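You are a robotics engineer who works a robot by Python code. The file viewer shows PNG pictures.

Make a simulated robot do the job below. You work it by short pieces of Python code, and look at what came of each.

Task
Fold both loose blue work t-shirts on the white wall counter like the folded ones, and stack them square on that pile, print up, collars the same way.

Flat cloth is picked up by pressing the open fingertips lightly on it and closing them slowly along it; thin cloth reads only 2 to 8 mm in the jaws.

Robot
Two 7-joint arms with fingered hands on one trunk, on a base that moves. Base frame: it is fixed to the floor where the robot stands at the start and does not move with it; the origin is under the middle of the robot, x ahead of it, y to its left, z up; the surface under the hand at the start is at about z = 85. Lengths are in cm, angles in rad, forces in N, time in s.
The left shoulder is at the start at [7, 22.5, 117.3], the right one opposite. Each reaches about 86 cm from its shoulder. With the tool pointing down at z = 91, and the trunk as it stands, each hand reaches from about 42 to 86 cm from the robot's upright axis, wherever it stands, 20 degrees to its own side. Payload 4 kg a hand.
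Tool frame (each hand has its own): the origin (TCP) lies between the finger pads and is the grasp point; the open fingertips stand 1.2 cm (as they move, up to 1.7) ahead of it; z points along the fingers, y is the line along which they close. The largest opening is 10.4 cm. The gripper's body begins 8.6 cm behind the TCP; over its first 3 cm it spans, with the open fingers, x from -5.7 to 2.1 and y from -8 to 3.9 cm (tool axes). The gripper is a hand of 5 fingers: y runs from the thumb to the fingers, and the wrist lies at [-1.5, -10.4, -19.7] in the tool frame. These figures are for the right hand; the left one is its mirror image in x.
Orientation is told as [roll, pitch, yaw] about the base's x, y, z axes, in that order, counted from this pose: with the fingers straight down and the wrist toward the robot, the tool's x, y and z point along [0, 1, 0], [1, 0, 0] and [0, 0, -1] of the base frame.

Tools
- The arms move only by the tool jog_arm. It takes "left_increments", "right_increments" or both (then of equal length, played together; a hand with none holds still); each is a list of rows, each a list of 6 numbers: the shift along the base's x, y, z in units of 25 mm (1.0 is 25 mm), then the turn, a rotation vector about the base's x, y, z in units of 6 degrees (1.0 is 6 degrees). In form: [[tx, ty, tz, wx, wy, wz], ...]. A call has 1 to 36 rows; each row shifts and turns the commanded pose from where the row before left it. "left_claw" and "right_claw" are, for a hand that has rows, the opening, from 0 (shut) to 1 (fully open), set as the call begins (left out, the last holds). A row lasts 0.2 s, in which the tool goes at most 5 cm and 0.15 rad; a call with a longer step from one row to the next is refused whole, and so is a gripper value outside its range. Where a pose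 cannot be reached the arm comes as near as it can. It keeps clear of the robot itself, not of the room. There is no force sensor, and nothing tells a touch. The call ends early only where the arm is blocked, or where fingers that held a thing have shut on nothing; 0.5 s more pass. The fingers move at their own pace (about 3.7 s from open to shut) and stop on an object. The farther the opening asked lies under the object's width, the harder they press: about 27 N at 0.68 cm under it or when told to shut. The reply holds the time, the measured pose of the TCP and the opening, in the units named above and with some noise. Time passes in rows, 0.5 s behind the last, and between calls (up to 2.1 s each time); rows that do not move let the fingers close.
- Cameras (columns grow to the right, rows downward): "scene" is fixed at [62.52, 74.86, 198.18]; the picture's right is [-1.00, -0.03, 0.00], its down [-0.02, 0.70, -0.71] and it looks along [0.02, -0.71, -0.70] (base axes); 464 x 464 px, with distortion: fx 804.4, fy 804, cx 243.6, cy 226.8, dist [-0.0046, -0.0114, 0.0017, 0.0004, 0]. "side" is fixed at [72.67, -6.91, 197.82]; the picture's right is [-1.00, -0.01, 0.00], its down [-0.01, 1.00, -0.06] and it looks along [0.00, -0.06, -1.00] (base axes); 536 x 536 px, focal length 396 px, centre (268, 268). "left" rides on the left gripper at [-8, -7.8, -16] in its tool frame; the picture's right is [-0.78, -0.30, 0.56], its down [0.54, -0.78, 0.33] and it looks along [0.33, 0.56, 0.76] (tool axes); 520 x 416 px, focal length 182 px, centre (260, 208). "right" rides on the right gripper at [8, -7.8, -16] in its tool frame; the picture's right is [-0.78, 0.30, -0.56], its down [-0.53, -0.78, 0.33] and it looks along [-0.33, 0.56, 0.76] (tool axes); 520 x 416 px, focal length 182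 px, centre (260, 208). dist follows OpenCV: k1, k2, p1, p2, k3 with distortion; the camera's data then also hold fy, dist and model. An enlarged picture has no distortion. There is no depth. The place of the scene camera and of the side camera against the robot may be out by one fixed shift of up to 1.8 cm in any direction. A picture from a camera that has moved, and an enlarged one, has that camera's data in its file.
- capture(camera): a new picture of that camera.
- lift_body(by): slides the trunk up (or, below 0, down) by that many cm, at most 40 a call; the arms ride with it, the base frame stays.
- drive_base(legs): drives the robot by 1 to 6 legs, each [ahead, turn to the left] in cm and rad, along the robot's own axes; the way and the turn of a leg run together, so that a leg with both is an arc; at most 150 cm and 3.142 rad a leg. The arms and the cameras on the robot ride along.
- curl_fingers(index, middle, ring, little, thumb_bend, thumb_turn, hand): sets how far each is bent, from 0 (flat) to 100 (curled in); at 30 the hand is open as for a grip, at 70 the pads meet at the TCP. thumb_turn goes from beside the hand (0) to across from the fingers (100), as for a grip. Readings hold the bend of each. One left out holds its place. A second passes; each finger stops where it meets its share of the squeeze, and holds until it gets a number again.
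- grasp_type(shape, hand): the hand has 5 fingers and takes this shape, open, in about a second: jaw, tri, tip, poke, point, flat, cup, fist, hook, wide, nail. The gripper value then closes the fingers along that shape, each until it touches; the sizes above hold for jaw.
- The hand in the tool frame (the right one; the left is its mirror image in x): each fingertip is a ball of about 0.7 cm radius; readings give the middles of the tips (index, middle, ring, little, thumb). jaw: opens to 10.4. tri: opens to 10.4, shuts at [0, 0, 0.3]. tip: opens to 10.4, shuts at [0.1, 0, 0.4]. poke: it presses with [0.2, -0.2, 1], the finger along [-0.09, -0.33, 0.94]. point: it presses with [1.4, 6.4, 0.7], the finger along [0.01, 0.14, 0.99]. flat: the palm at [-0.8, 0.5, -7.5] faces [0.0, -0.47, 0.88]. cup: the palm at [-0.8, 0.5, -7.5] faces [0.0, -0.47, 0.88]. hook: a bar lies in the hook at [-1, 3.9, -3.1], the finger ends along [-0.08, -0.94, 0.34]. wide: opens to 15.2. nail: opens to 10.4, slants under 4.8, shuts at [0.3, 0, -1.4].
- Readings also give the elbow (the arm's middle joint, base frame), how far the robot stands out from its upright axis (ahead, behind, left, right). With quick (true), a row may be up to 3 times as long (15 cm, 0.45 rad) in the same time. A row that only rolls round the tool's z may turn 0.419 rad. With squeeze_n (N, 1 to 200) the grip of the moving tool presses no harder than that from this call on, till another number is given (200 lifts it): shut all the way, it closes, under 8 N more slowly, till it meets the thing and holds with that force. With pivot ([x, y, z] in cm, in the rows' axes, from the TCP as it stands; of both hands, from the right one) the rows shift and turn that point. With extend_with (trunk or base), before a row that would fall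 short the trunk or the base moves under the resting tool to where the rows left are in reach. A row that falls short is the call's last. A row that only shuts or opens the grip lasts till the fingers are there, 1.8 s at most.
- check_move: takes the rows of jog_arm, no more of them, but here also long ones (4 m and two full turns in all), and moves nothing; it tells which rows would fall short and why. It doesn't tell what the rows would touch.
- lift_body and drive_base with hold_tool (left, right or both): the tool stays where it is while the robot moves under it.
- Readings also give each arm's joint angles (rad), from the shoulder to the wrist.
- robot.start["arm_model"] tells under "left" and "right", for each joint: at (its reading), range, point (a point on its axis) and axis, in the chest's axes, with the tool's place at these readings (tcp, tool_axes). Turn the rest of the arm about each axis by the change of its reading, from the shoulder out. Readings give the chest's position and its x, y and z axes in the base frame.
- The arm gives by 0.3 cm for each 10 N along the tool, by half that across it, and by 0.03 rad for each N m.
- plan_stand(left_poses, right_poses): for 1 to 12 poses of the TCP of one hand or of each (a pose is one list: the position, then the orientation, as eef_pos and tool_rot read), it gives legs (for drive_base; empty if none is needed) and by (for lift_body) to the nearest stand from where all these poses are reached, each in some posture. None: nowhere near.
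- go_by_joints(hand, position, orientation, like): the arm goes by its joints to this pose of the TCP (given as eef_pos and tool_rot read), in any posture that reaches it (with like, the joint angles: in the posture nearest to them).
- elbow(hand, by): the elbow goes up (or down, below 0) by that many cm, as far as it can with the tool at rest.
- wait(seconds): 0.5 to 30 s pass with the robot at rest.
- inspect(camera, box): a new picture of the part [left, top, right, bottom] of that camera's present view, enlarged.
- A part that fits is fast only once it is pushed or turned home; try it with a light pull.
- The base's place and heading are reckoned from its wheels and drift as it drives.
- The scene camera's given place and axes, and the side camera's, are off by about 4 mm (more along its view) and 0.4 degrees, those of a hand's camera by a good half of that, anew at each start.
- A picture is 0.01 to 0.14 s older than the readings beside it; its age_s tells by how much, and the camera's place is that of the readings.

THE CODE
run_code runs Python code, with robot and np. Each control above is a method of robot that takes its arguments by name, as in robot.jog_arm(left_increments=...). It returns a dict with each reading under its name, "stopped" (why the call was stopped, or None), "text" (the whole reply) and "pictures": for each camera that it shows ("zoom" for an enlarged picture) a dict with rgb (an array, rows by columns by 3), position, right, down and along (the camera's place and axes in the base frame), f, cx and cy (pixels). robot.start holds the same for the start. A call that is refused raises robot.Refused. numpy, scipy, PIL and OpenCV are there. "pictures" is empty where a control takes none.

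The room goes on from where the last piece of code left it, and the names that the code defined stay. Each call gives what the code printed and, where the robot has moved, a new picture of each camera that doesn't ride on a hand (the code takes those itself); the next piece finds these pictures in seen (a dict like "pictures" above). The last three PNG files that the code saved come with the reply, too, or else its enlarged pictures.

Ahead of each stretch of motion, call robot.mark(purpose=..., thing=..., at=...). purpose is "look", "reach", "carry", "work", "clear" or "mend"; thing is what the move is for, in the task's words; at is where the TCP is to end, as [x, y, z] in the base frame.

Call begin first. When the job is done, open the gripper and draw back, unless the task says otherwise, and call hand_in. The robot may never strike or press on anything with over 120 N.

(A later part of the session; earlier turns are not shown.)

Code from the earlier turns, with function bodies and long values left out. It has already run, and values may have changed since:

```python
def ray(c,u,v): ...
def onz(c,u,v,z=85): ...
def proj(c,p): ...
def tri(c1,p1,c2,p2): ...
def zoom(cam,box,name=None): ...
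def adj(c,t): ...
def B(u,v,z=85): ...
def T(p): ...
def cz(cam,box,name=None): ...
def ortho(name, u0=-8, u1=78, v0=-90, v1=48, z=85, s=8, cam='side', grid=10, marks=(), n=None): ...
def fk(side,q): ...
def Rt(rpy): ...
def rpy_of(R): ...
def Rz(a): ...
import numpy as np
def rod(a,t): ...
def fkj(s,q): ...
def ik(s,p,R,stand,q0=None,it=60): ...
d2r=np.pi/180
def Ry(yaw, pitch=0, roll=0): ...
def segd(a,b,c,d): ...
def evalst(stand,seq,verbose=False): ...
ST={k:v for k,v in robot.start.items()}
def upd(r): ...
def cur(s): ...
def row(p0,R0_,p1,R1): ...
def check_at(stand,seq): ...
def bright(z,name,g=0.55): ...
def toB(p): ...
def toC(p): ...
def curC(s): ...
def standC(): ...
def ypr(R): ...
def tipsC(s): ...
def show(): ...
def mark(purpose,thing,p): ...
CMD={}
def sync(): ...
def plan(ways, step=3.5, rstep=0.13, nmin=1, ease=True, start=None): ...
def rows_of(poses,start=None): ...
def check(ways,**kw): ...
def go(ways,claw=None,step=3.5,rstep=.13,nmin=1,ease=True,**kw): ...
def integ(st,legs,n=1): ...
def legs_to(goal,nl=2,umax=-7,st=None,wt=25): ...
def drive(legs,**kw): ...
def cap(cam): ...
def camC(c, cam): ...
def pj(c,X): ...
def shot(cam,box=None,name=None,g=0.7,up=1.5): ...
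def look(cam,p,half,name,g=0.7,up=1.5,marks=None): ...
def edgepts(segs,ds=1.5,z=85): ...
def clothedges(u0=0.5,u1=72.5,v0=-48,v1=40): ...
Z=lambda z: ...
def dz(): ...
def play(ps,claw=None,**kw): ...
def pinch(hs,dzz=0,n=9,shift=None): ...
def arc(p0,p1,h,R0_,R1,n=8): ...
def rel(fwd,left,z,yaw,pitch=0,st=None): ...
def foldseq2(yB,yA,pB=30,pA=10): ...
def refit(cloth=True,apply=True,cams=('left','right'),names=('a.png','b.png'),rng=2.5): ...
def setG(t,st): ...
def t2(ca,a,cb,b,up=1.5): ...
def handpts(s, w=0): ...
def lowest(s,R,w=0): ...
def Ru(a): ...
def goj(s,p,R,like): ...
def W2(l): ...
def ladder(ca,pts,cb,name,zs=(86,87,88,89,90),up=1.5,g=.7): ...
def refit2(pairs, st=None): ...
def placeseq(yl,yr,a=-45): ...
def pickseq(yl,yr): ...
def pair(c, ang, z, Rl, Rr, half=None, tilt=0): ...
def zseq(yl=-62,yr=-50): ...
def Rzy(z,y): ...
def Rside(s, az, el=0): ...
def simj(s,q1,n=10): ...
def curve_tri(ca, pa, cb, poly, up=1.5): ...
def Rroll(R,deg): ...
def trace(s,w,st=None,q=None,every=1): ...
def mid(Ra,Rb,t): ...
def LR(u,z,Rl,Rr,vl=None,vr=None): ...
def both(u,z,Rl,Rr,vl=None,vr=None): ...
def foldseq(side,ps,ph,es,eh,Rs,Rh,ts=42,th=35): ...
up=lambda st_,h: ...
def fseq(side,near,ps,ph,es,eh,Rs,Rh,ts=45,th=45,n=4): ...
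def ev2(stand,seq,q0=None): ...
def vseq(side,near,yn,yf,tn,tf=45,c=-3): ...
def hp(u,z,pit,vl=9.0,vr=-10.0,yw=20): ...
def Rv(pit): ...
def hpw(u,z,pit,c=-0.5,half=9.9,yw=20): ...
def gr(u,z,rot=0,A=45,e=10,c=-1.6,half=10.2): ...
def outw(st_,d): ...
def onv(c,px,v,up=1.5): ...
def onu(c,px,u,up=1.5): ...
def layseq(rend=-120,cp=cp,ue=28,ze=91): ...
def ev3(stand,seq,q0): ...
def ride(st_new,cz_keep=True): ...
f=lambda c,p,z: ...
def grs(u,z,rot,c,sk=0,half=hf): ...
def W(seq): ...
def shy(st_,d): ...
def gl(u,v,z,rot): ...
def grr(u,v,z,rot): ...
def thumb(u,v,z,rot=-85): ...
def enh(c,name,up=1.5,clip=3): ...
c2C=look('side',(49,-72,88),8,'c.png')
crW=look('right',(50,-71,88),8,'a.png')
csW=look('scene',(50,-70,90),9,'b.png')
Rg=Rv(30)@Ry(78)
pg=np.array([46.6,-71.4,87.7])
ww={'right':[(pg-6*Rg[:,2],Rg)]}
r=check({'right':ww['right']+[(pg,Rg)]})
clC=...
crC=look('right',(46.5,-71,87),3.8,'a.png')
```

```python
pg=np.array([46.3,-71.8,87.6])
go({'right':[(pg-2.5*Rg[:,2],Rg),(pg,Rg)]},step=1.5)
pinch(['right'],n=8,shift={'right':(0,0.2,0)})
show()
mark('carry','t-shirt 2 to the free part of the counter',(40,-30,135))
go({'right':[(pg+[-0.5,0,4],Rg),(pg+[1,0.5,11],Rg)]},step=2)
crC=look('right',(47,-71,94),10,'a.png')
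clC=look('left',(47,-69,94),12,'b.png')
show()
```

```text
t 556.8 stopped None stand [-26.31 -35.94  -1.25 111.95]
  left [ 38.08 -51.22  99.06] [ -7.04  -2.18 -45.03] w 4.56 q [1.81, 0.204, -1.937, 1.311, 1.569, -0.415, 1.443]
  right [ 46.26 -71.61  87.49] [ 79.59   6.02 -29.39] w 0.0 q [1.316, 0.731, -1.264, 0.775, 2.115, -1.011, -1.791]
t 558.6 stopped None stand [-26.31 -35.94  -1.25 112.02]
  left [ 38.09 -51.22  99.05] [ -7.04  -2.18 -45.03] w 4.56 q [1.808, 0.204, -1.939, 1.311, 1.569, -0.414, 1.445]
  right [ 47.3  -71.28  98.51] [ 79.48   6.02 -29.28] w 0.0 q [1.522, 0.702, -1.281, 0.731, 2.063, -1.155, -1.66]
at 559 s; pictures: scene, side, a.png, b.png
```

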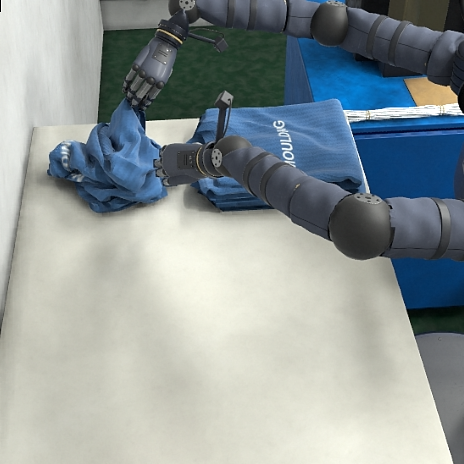

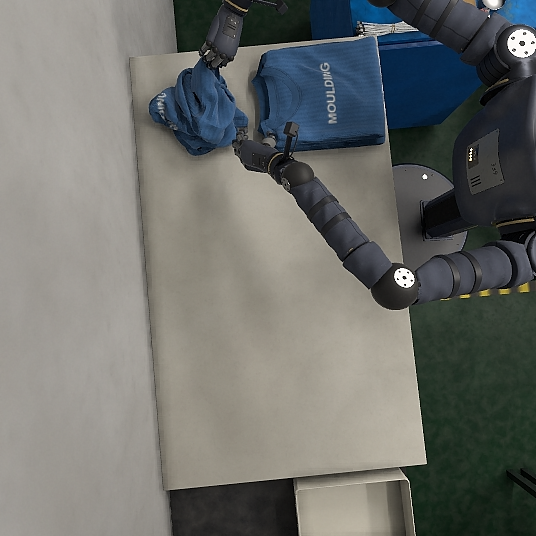

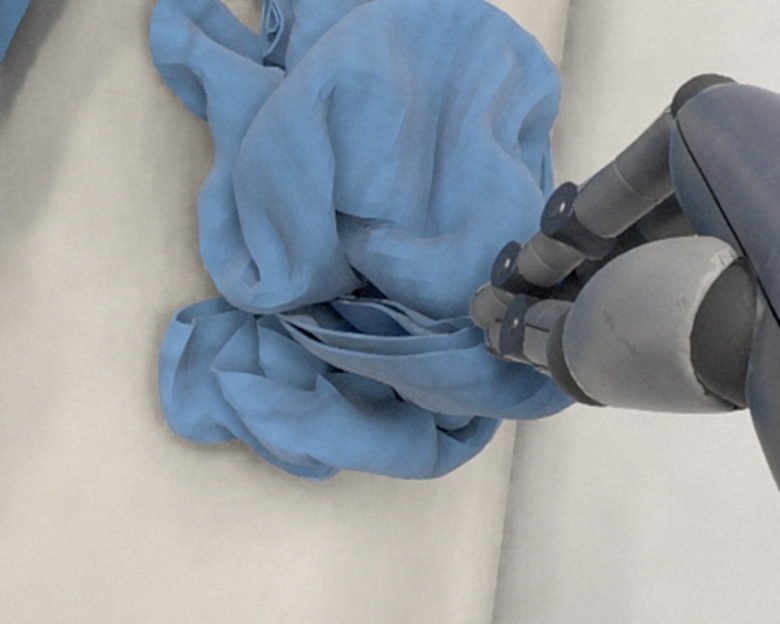

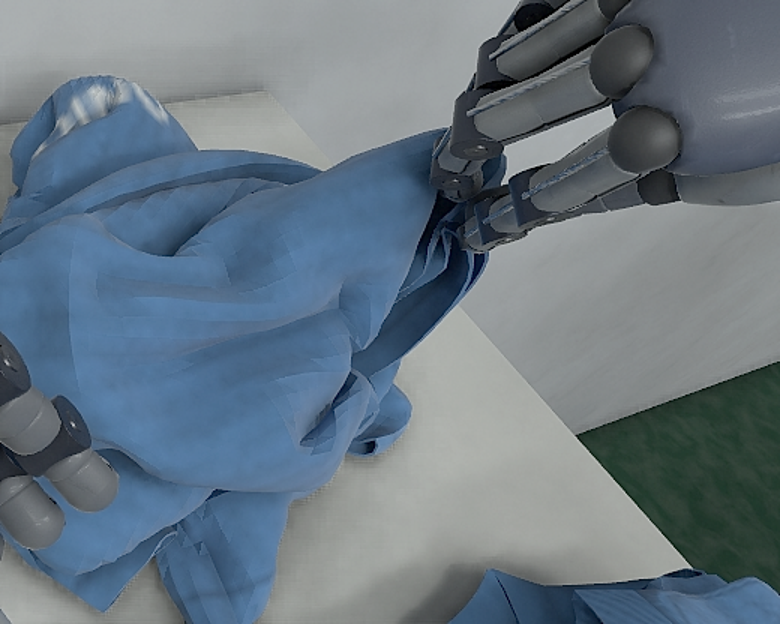

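```python
R1=Rv(35)@Ry(60);R2=Rv(35)@Ry(45)
wr=[((53,-64,108),Rg),((54,-48,115),R1),((52,-28,118),R2)]
Rl0=CMD['left'][1]
wl=[((35,-36,103),Rl0),((31,-17,105),Rv(10)@Ry(-55,20)),((28,2,105),Ry(-65,45))]
ww={'left':wl,'right':wr}
r=check(ww);print(r);trace('right',ww,every=4);trace('left',ww,every=4)
```

```text
right hand would fall short: row 4, 5 (row 4: joint 4 at its end (1 is at the shoulder); short by 2.0 cm and 0.0 rad; another posture of the arm reaches the last pose; with extend_with the robot looks for a place from which the rows are in reach)
[ 48.  -70.6  99.7] 0.0 [ 1.55  0.66 -1.28  0.67  2.06 -1.18 -1.67] elb [  7. -78. 112.] wr [ 37.5 -81.1 116.4]
[ 53.  -64.2 107.8] 3.2 [ 1.74  0.31 -1.3   0.17  2.04 -1.28 -1.73] elb [ 11.9 -65.2 118.8] wr [ 41.5 -72.2 124.8]
[ 53.7 -58.1 111.6] 0.1 [ 1.8   0.18 -1.3   0.09  2.03 -1.2  -1.58] elb [ 11.9 -63.3 120. ] wr [ 41.7 -68.6 127.2]
[ 54.  -51.4 114.1] 1.3 [ 1.83  0.07 -1.32  0.09  2.   -1.09 -1.38] elb [ 12.  -59.7 121.1] wr [ 41.8 -61.7 129.3]
[ 53.4 -39.9 116.5] 2.1 [ 1.87 -0.13 -1.4   0.09  1.9  -0.92 -0.99] elb [ 11.2 -53.2 122.1] wr [ 40.6 -49.1 131.4]
[ 52. -28. 118.] 1.3 [ 1.9  -0.34 -1.53  0.09  1.75 -0.77 -0.54] elb [  9.3 -46.5 122.1] wr [ 36.9 -36.  131.6]
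[ 37.8 -49.5  99.6] 0.0 [ 1.82  0.24 -1.94  1.35  1.57 -0.42  1.44] elb [ 12.9  -8.1 119.5] wr [ 29.7 -33.4 112.9]
[ 35.1 -36.4 102.9] 0.0 [ 1.9   0.64 -1.91  1.64  1.7  -0.48  1.21] elb [  7.9   3.9 120.4] wr [ 27.  -20.3 116.2]
[ 33.3 -27.9 104.2] 0.0 [ 1.91  0.88 -1.84  1.78  1.73 -0.52  0.6 ] elb [  3.2  10.1 119.1] wr [ 24.2 -12.7 117.9]
[ 31.7 -20.7 104.9] 0.0 [ 1.86  1.09 -1.73  1.86  1.86 -0.55 -0.12] elb [ -1.8  14.4 116.5] wr [ 21.4  -6.1 118.5]
[ 29.7  -9.  105. ] 0.0 [ 1.58  1.36 -1.49  1.72  2.55 -0.75 -1.11] elb [ -9.2  18.  112.3] wr [ 20.2   8.4 115.4]
[ 28.   2. 105.] 0.0 [ 0.99  1.36 -0.86  1.33  2.8  -1.22 -1.4 ] elb [-10.3  18.1 108.5] wr [ 20.3  22.  111.6]
at 559 s; pictures: scene, side
```

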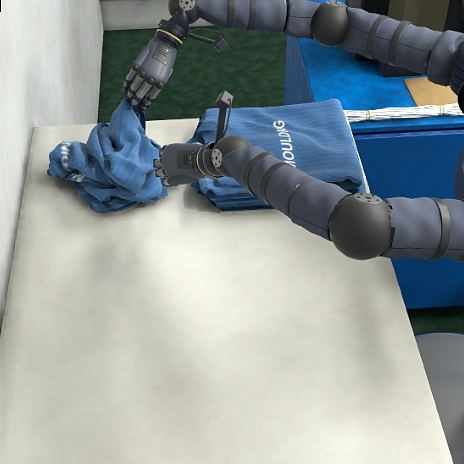

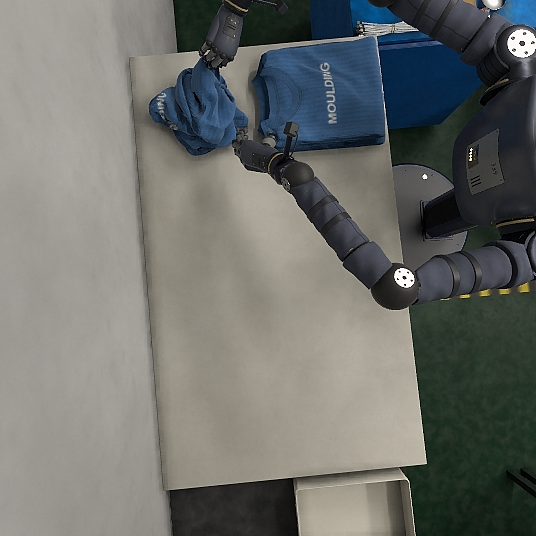

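```python
S=list(standC());S[3]+=24
wr=[((51,-62,128),Rv(45)@Ry(65)),((52,-46,134),Rv(50)@Ry(50)),((47,-30,138),Rv(45)@Ry(40)),((36,-22,140),Rv(30)@Ry(40))]
wl=[((34,-36,122),Rl0),((28,-20,120),Rv(5)@Ry(-52,15)),((24,-6,118),Ry(-58,35)),((22,6,116),Ry(-60,50))]
ww={'left':wl,'right':wr}
seq=[{s:(np.array(ww[s][i][0]),ww[s][i][1]) for s in ww} for i in range(4)]
print(check_at(S,seq))
```

```text
every row is in reach
at 559 s; pictures: scene, side
```

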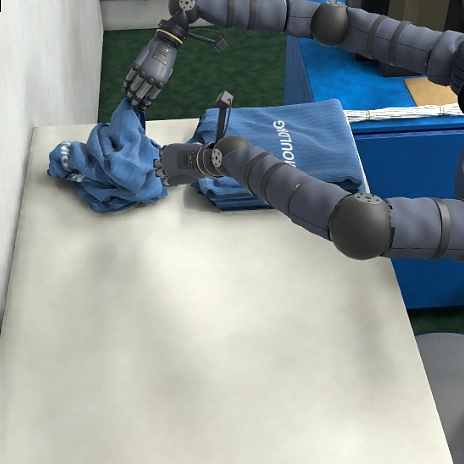

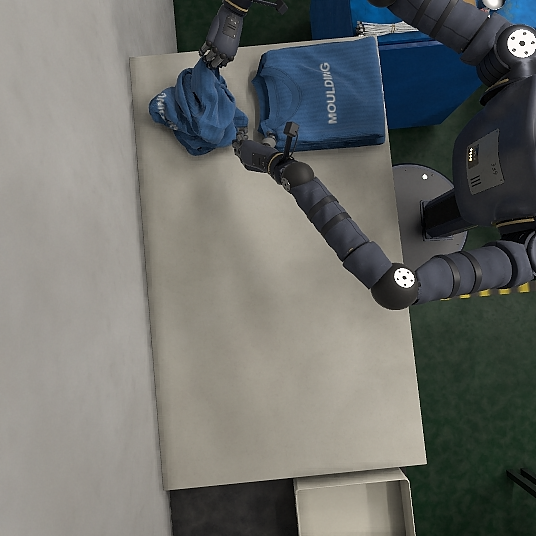

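```python
upd(robot.lift_body(by=24));sync();show()
cl=shot('left',[0,0,520,416],'a.png')
c2=look('side',(45,-62,95),24,'b.png')
print(check(ww))
```

```text
t 562.3 stopped None stand [-26.31 -35.94  -1.25 135.96]
  left [ 38.14 -51.2  122.94] [ -7.04  -2.18 -45.03] w 4.56 q [1.806, 0.204, -1.937, 1.311, 1.567, -0.415, 1.443]
  right [ 47.33 -71.33 122.4 ] [ 79.48   6.02 -29.28] w 0.0 q [1.532, 0.707, -1.312, 0.731, 2.089, -1.147, -1.665]
every row is in reach
at 563 s; pictures: scene, side, a.png, b.png
```

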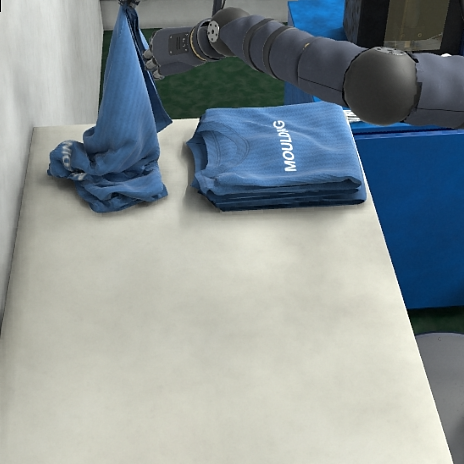

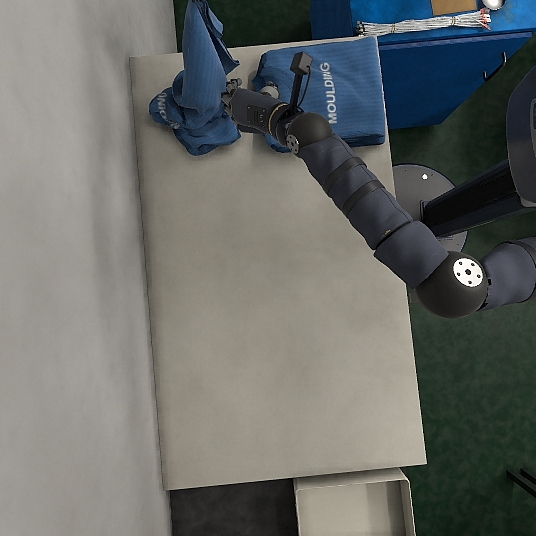

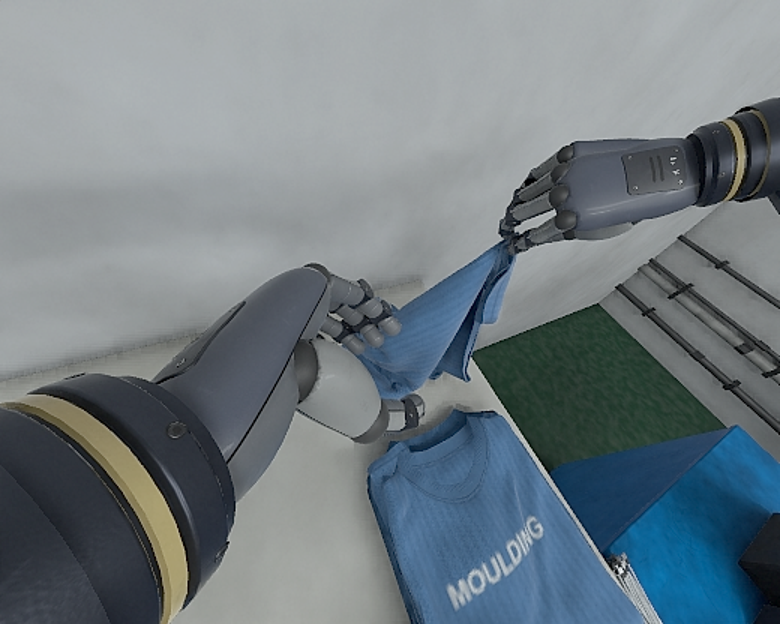

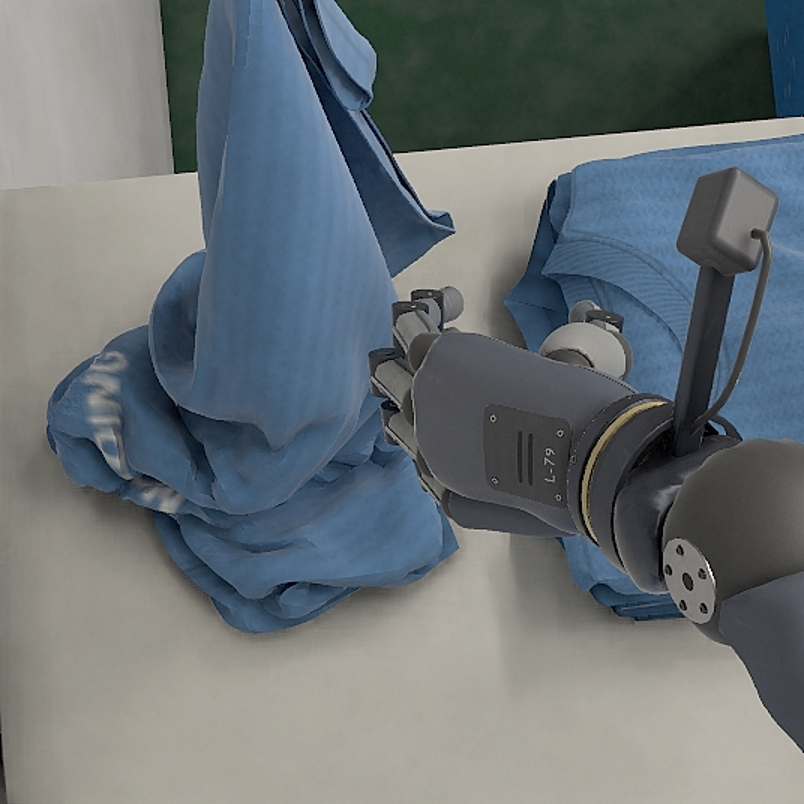

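```python
go(ww,step=3)
show()
cl=look('left',(36,-22,118),30,'a.png')
cs=look('scene',(38,-22,112),32,'b.png')
cr=shot('right',[0,0,520,416],'c.png')
```

```text
t 570.8 stopped None stand [-26.31 -35.94  -1.25 135.91]
  left [ 21.97   6.07 116.18] [-60.44  50.19   0.4 ] w 4.56 q [0.068, 0.869, 0.419, 1.347, 2.257, -1.489, -1.347]
  right [ 35.98 -21.88 140.19] [ 44.3   22.57 -20.8 ] w 0.0 q [1.815, 0.021, -1.323, 1.358, 0.89, -1.178, 0.595]
at 572 s; pictures: scene, side, a.png, b.png, c.png
```

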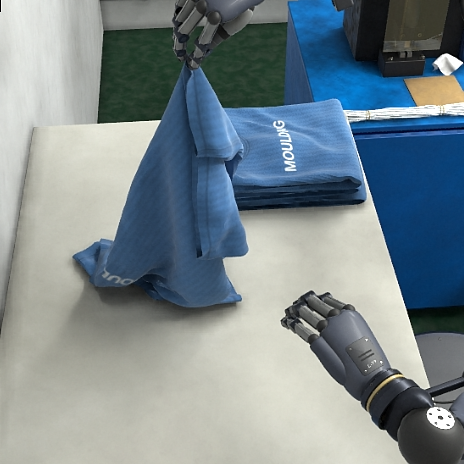

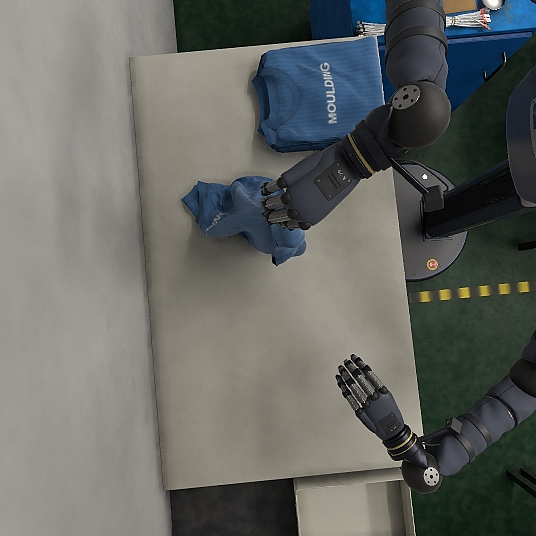

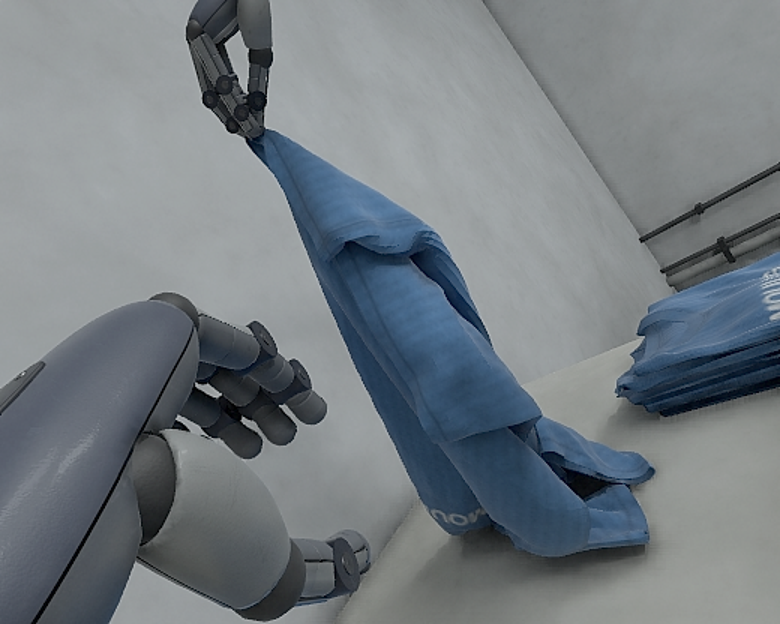

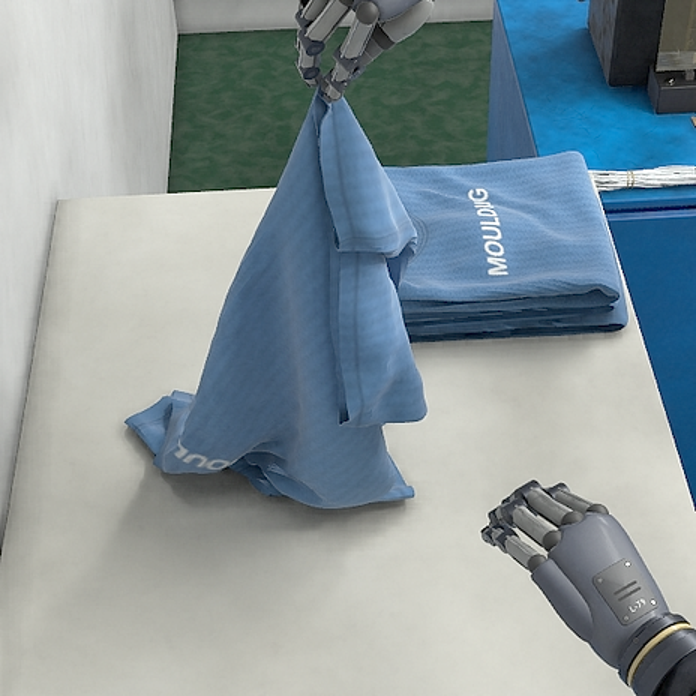

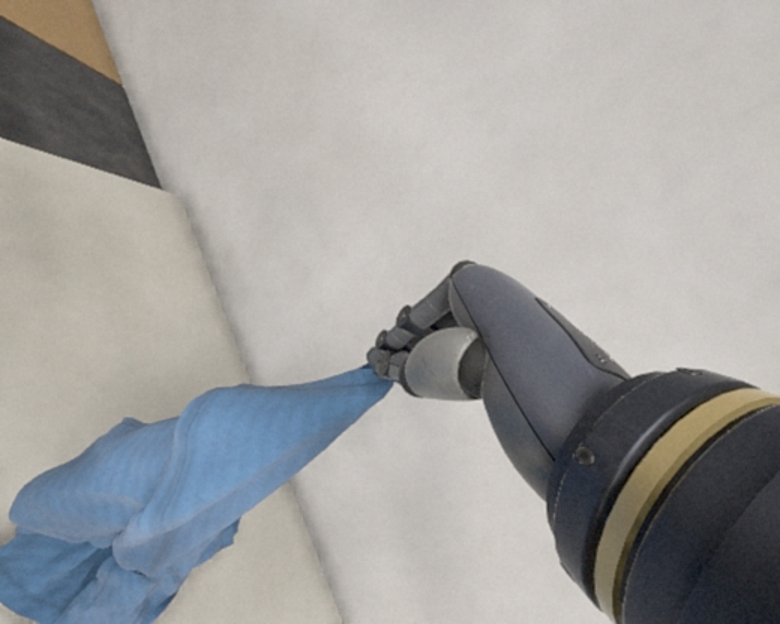

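```python
p0,_=t2(cs,(341,425),cl,(440,445));print(p0,_,t2(cs,(425,418),cl,(541,415)),t2(cs,(338,250),cl,(328,260)))
cl=look('left',p0+[-3,0,2],11,'a.png')
cs=look('scene',p0+[-3,0,2],11,'b.png')
c2=look('side',p0+[-3,0,2],11,'c.png')
```

```text
[ 37.5 -18.6 105.2] 0.4 (array([ 29.1, -21.3, 103.2]), np.float64(0.72)) (array([ 36.8, -19.8, 125.5]), np.float64(0.12))
at 572 s; pictures: a.png, b.png, c.png
```

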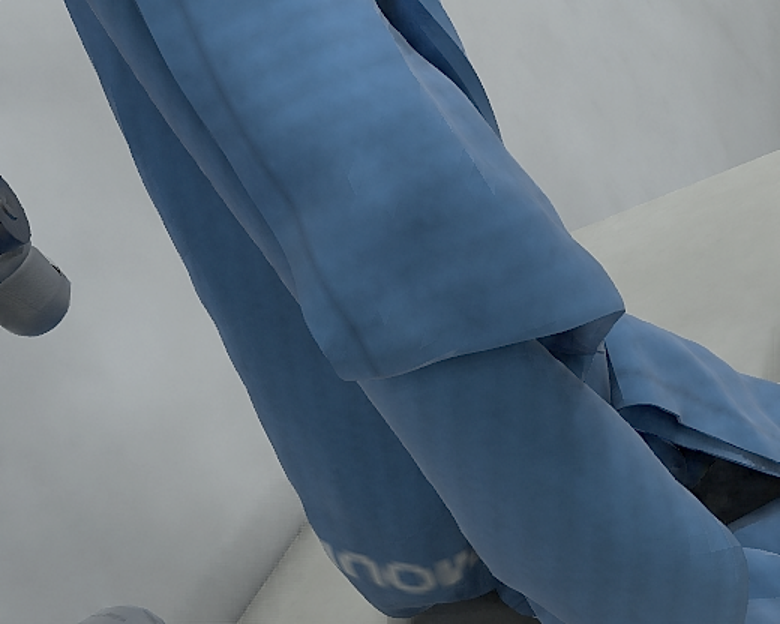

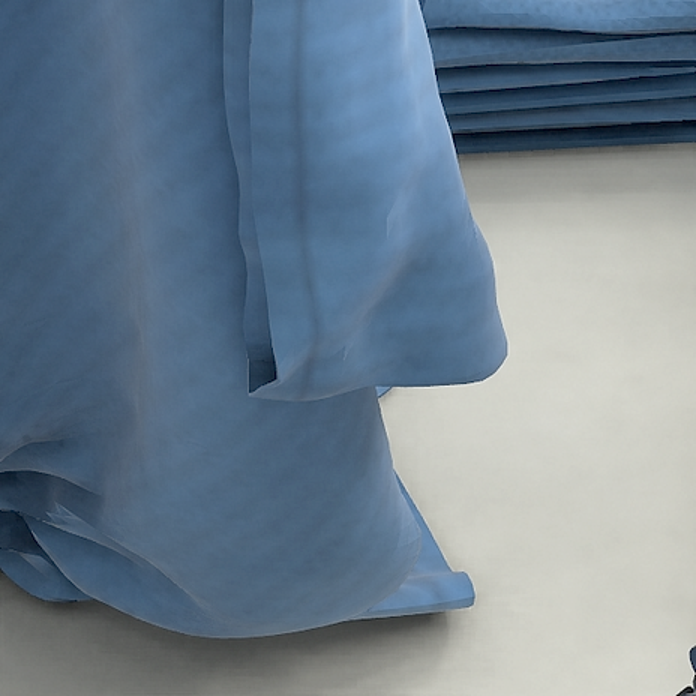

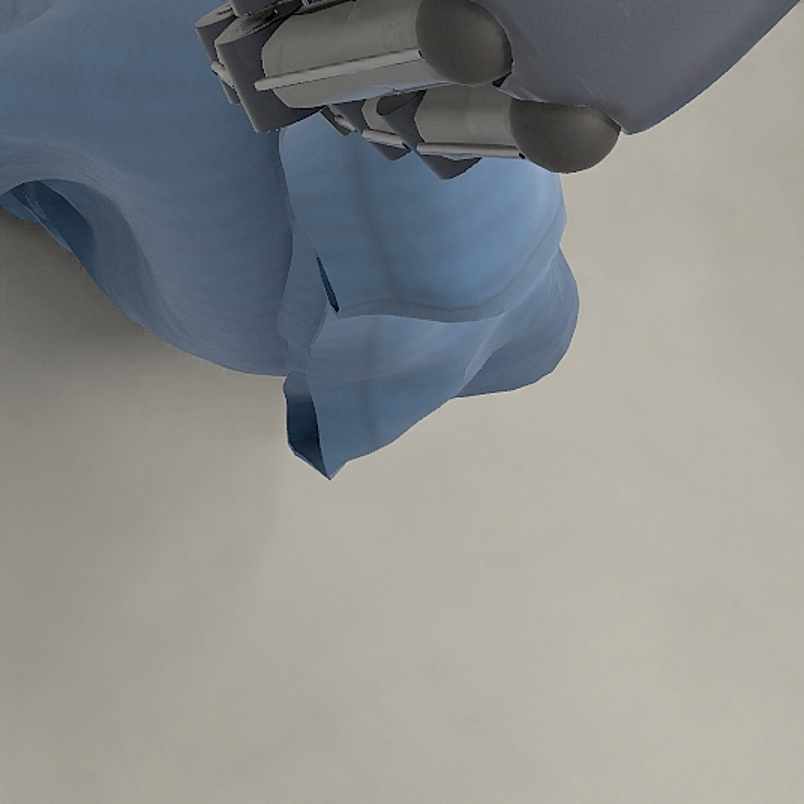

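```python
print('back lip',t2(cs,(277,378),c2,(331,478)),t2(cl,(345,380),c2,(331,478)),t2(cl,(345,380),cs,(277,378)))
print('bottom',t2(cs,(251,393),c2,(290,445)),t2(cl,(345,380),c2,(290,445)))
print('inner lip',t2(cs,(247,350),c2,(284,388)))
print('stitch bottom',t2(cl,(381,377),cs,(305,400)),t2(cl,(381,377),c2,(378,447)))
print('seam end',t2(cl,(624,312),cs,(505,362)),t2(cl,(624,312),c2,(577,330)))
print('hem up',t2(cs,(258,240),c2,(310,380)),t2(cl,(283,260),cs,(258,240)))
print('body bulge',t2(cs,(240,636),c2,(280,375)))
print(curC('left'))
```

```text
back lip (array([ 36.8, -16.8, 108. ]), np.float64(0.12)) (array([ 36.7, -16.9, 106.1]), np.float64(0.04)) (array([ 37.1, -17.9, 106.2]), np.float64(1.0))
bottom (array([ 37.7, -17.9, 106.2]), np.float64(0.03)) (array([ 37.7, -18. , 105.7]), np.float64(0.11))
inner lip (array([ 37.7, -19.5, 106.6]), np.float64(0.01))
stitch bottom (array([ 36. , -18. , 105.4]), np.float64(0.25)) (array([ 35.4, -17.5, 105.6]), np.float64(0.42))
seam end (array([ 29.1, -21.8, 103. ]), np.float64(0.33)) (array([ 28.9, -20.8, 103.5]), np.float64(0.83))
hem up (array([ 37.2, -19.1, 111.8]), np.float64(0.04)) (array([ 37.4, -19.5, 110.8]), np.float64(1.02))
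body bulge (array([ 38. , -21.3,  90.3]), np.float64(1.03))
(array([ 21.97,   6.07, 116.18]), array([[ 0.87,  0.32,  0.39],
       [ 0.5 , -0.56, -0.66],
       [ 0.  ,  0.77, -0.64]]))
at 572 s; pictures: none, as the robot has not moved
```

```python
def Rzy(z,y):
    z=np.array(z,float);z/=np.linalg.norm(z);y=np.array(y,float);y-=y@z*z;y/=np.linalg.norm(y);return np.column_stack([np.cross(y,z),y,z])
def Rcup(az,el,hand='left'):
    z=[np.cos(el*d2r)*np.cos(az*d2r),np.cos(el*d2r)*np.sin(az*d2r),-np.sin(el*d2r)];sg=1 if hand=='left' else -1
    return Rzy(z,[-sg*np.sin(az*d2r),sg*np.cos(az*d2r),0])
pg=np.array([35.5,-19.5,108])
for az in(-105,-115,-125,-135):
  for el in(0,20):
    R=Rcup(az,el);w_={'left':[(pg-8*R[:,2],R),(pg,R)]}
    print(az,el,check(w_)[:160]);
    q=np.array(ST['left_joint angles'])
    for p,Rr in plan(w_)['left']:e,q,pts,tcp=ik('left',p,Rr,standC(),q)
    print('   ',round(e,2),q)
```

```text
-105 0 left hand would fall short: row 9 (row 9: the arm is stretched; short by 1.0 cm and 0.07 rad; another posture of the arm reaches the last pose; with extend_with
    3.03 [ 0.99  0.3  -0.28  0.09  2.07 -1.59 -0.47]
-105 20 every row is in reach
    0.0 [ 0.62  0.58 -0.43  1.13  1.95 -1.08 -0.04]
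-115 0 left hand would fall short: row 6, 7, 8, 9, 10 (row 6: the arm is stretched; short by 1.0 cm and 0.052 rad; another posture of the arm reaches the last pose; wi
    0.01 [ 0.82  0.37 -0.33  0.5   2.1  -1.52 -0.26]
-115 20 every row is in reach
    0.0 [ 0.77  0.5  -0.44  0.88  1.95 -1.33 -0.18]
-125 0 left hand would fall short: row 6, 7, 8, 9, 10, 11, 12 (row 6: the arm is stretched; short by 2.1 cm and 0.122 rad; the last pose is in reach with the trunk mov
    6.8 [ 1.01  0.32 -0.48  0.17  2.11 -1.71 -0.4 ]
-125 20 left hand would fall short: row 8, 9, 10, 11, 12 (row 8: the arm is stretched; short by 1.0 cm and 0.052 rad; another posture of the arm reaches the last pose; 
    0.02 [ 0.96  0.38 -0.43  0.49  1.86 -1.59 -0.38]
-135 0 left hand would fall short: row 5, 6, 7, 8, 9, 10, 11, 12, 13, 14 (row 5: the arm is stretched; short by 0.4 cm and 0.017 rad; the last pose is in reach with th
    3.92 [ 0.95  0.36 -0.47  0.39  2.08 -1.73 -0.28]
-135 20 left hand would fall short: row 7, 8, 9, 10, 11, 12 (row 7: the arm is stretched; short by 1.7 cm and 0.087 rad; the last pose is in reach with the trunk moved 
    6.46 [ 1.14  0.3  -0.56  0.17  1.86 -1.73 -0.58]
at 572 s; pictures: scene, side
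```

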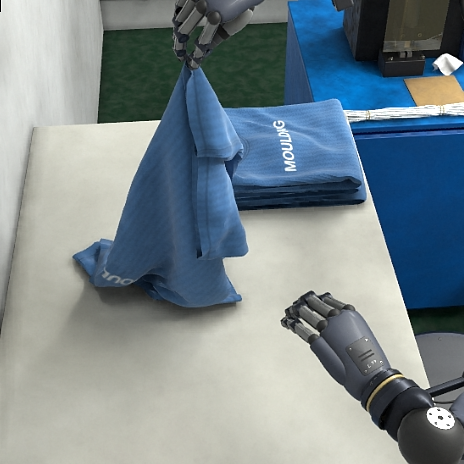

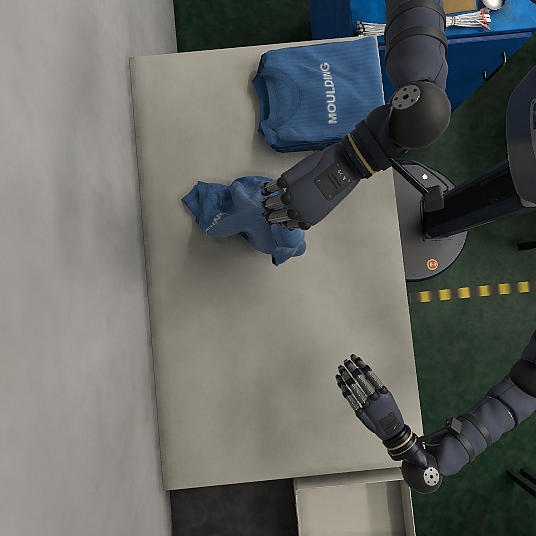

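```python
Rg=Rside('left',-122,18);pg=np.array([29.5,-16.5,108])
ww={'left':[(pg-8.5*Rg[:,2],Rg)],'right':[(CMD['right'][0]+[-6,3,1],CMD['right'][1])]}
r=check({'left':ww['left']+[(pg,Rg)],'right':ww['right']*2});print(r)
if 'every' in r:
    mark('reach','hem corner of t-shirt 2',pg)
    go(ww,claw={'left':6.5},step=2.5)
    show()
    p0=np.array([31.5,-15.5,107])
    cl=look('left',p0+[-1,0,1],9,'a.png')
    cs=look('scene',p0+[-3,0,2],11,'b.png')
    c2=look('side',p0+[-2,0,2],11,'c.png')
```

```text
every row is in reach
t 575.2 stopped None stand [-26.31 -35.94  -1.25 136.  ]
  left [ 33.75  -9.59 110.77] [-31.85   0.17 -72.08] w 6.4 q [0.976, 0.555, -0.442, 0.463, 1.979, -1.705, -0.384]
  right [ 30.03 -18.91 141.19] [ 44.35  22.69 -20.8 ] w 0.0 q [1.894, -0.028, -1.347, 1.47, 0.904, -1.278, 0.75]
at 576 s; pictures: scene, side, a.png, b.png, c.png
```

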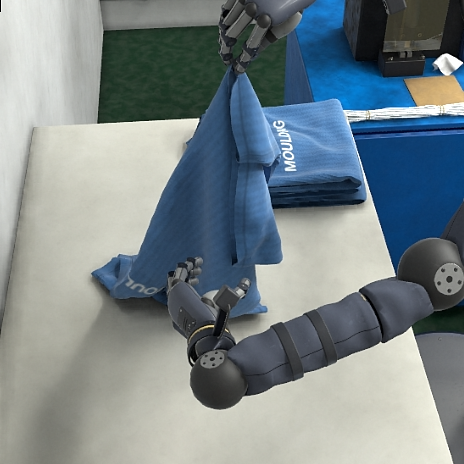

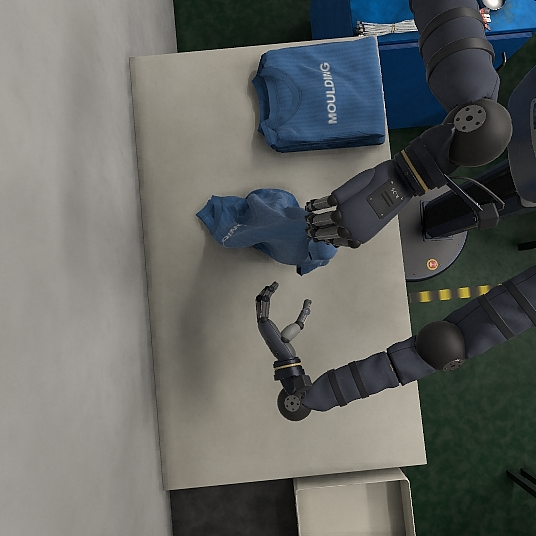

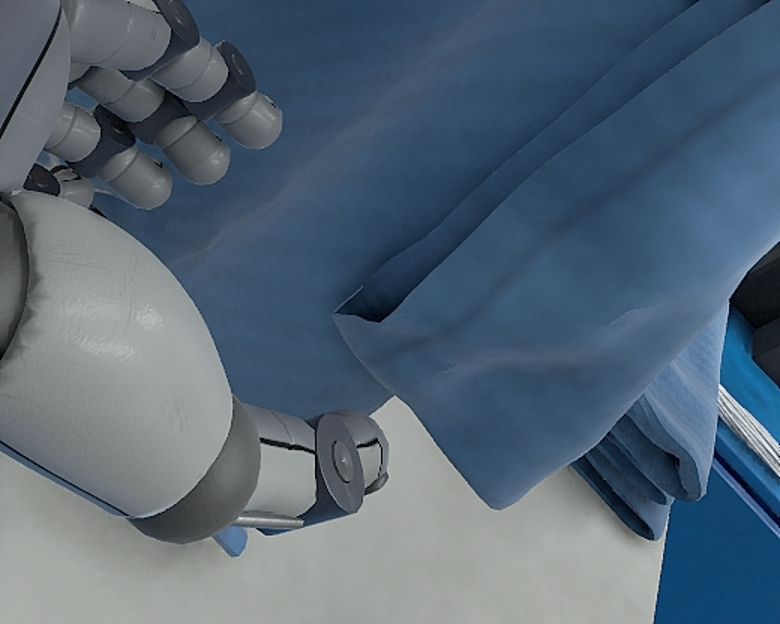

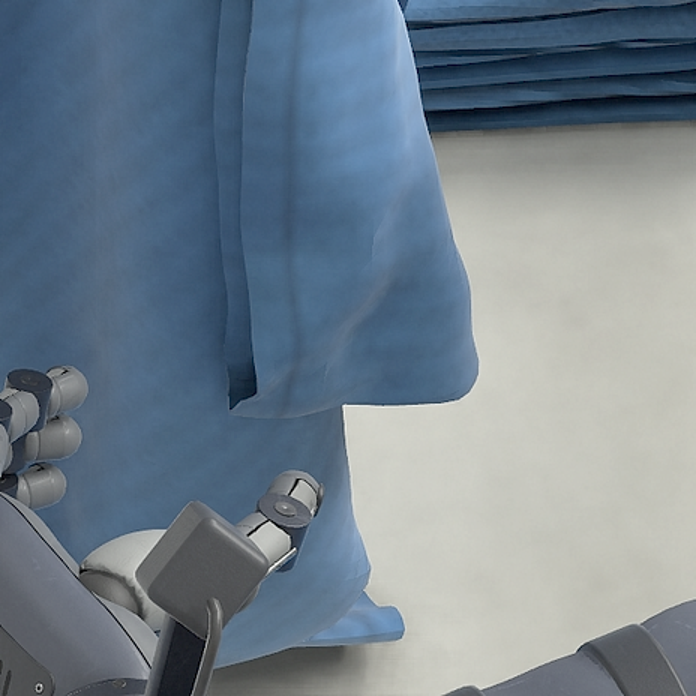

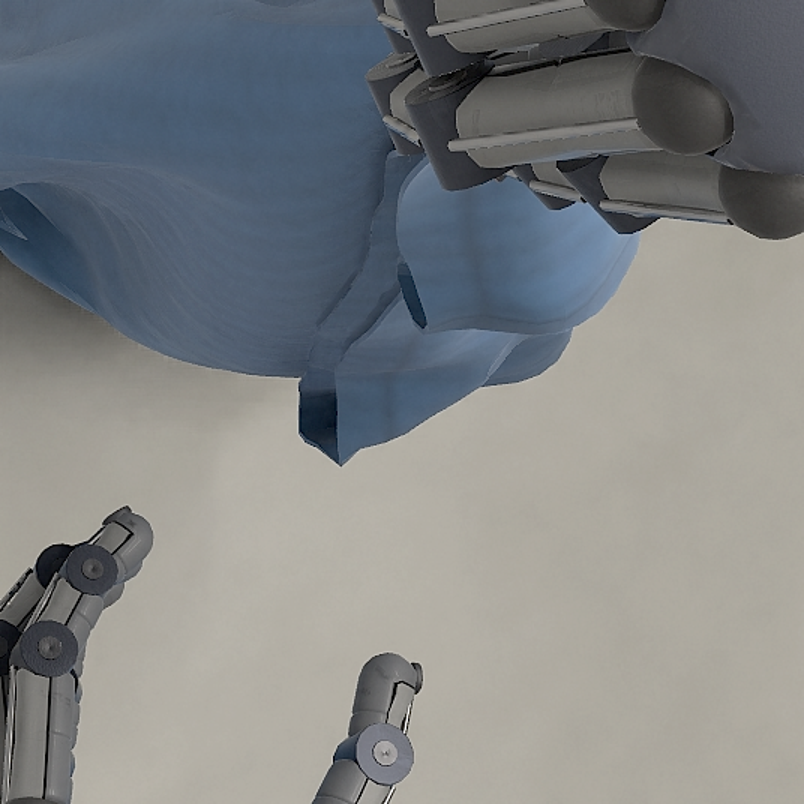

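```python
print('back lip',t2(cl,(380,321),c2,(341,465)),t2(cl,(380,321),cs,(257,392)),t2(cs,(257,392),c2,(341,465)))
print('bottom',t2(cl,(333,314),c2,(300,432)),t2(cl,(333,314),cs,(231,409)))
print('inner lip',t2(cl,(361,288),c2,(301,385)),t2(cl,(361,288),cs,(229,375)))
print('seam end',t2(cl,(497,508),cs,(472,392)))
print('stitch bottom',t2(cl,(375,374),cs,(283,417)))
print('hem up',t2(cl,(520,185),cs,(242,240)))
print('tips',tipsC('left'));print('seen thumb',t2(cs,(294,492),c2,(385,678)),'index',t2(cs,(66,385),c2,(128,532)))
```

```text
back lip (array([ 31.1, -14. , 108.5]), np.float64(0.67)) (array([ 31.2, -14.1, 108.7]), np.float64(0.81)) (array([ 31.5, -14. , 109. ]), np.float64(0.06))
bottom (array([ 32. , -15.1, 106.5]), np.float64(0.75)) (array([ 31.9, -16. , 105.9]), np.float64(0.78))
inner lip (array([ 31.9, -16.4, 107. ]), np.float64(0.67)) (array([ 31.9, -16.6, 106.9]), np.float64(0.75))
seam end (array([ 24.3, -15.9, 106.1]), np.float64(0.45))
stitch bottom (array([ 30.4, -12.8, 108.6]), np.float64(1.03))
hem up (array([ 31.5, -16.3, 113.3]), np.float64(0.73))
tips [[ 36.8  -12.13 111.33]
 [ 37.07 -11.65 109.64]
 [ 37.59 -10.99 108.1 ]
 [ 38.58  -9.74 107.05]
 [ 30.28  -7.69 110.66]]
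seen thumb (array([ 31. ,  -8.2, 110.7]), np.float64(0.14)) index (array([ 37.5, -12.7, 111.2]), np.float64(0.03))
at 576 s; pictures: none, as the robot has not moved
```

```python
pg=np.array([29.6,-16.0,109.0])
go({'left':[(pg-3.5*Rg[:,2]+[0.3,-0.2,0],Rg),(pg,Rg)]},step=1.6)
cl=look('left',pg,7,'a.png');c2=look('side',pg,8,'b.png');cs=look('scene',pg,8,'c.png')
show()
```

```text
t 577.3 stopped None stand [-26.31 -35.94  -1.25 136.05]
  left [ 29.6  -15.94 109.11] [-31.74   0.29 -71.96] w 6.4 q [0.658, 0.625, -0.41, 1.023, 2.058, -1.459, -0.182]
  right [ 30.08 -18.94 141.16] [ 44.24  22.57 -20.8 ] w 0.0 q [1.892, -0.026, -1.347, 1.47, 0.904, -1.279, 0.75]
at 578 s; pictures: scene, side, a.png, b.png, c.png
```

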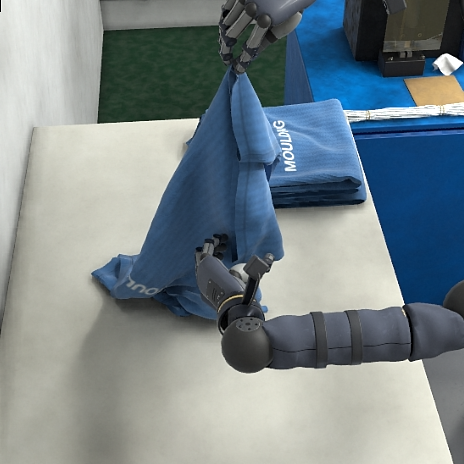

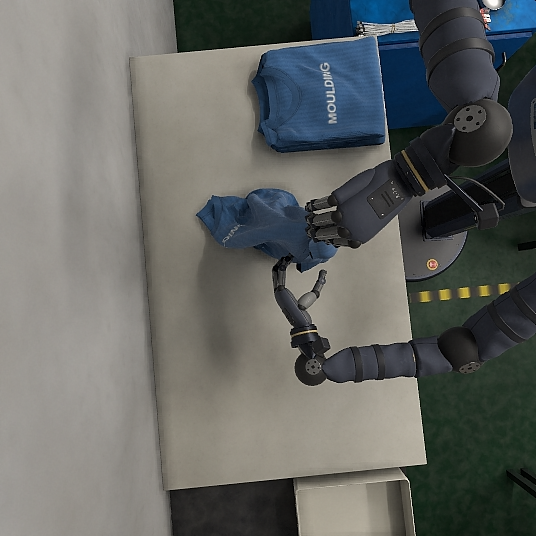

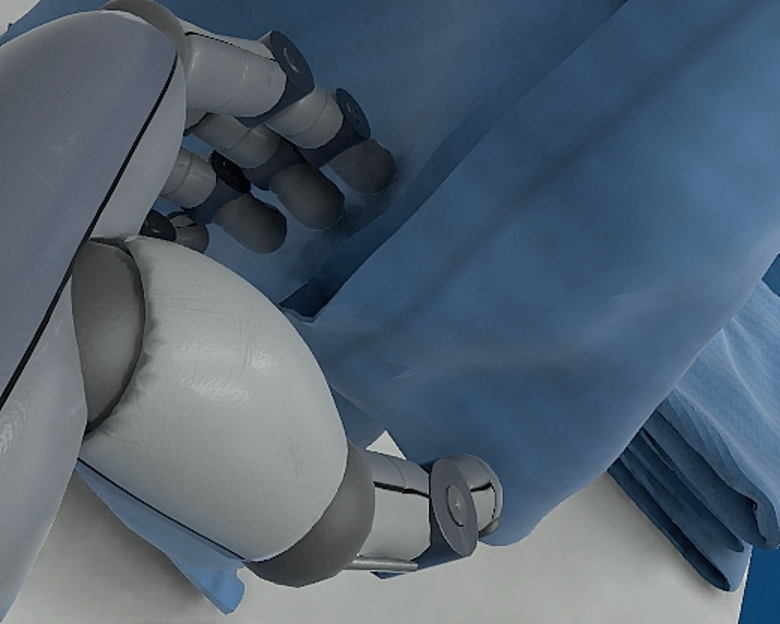

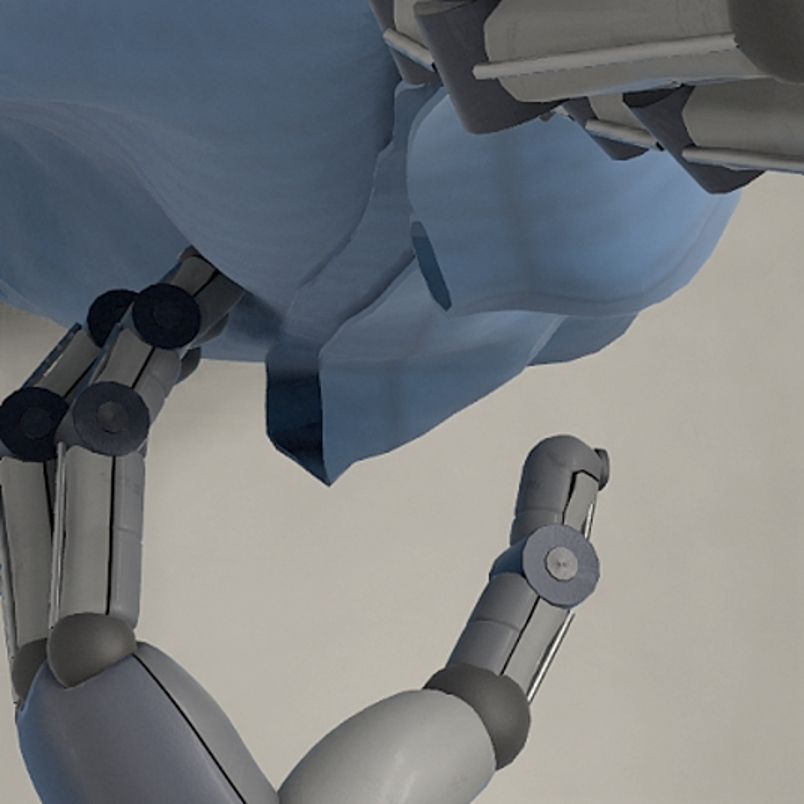

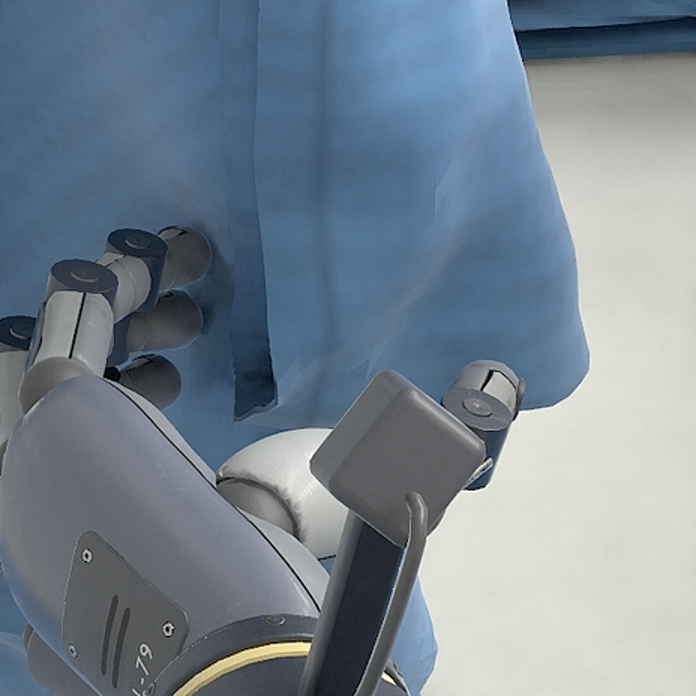

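```python
pinch(['left'],n=12,shift={'left':(0.1,0.3,0)})
mark('carry','t-shirt 2, spread by its hem',(24,-6,116))
go({'left':[(pg+[-2,7,4],Rg)]},step=2)
pl=CMD['left'][0]
cl=look('left',pl,7,'a.png');c2=look('side',pl,9,'b.png');cs=look('scene',pl+[0,-3,3],14,'c.png')
show()
```

```text
t 585.3 stopped None stand [-26.31 -35.94  -1.25 136.05]
  left [ 27.61  -8.89 113.12] [-31.74   0.29 -71.96] w 0.0 q [0.651, 0.754, -0.333, 1.04, 2.119, -1.581, -0.152]
  right [ 30.07 -18.91 141.16] [ 44.24  22.57 -20.8 ] w 0.0 q [1.892, -0.026, -1.347, 1.47, 0.904, -1.279, 0.75]
at 586 s; pictures: scene, side, a.png, b.png, c.png
```

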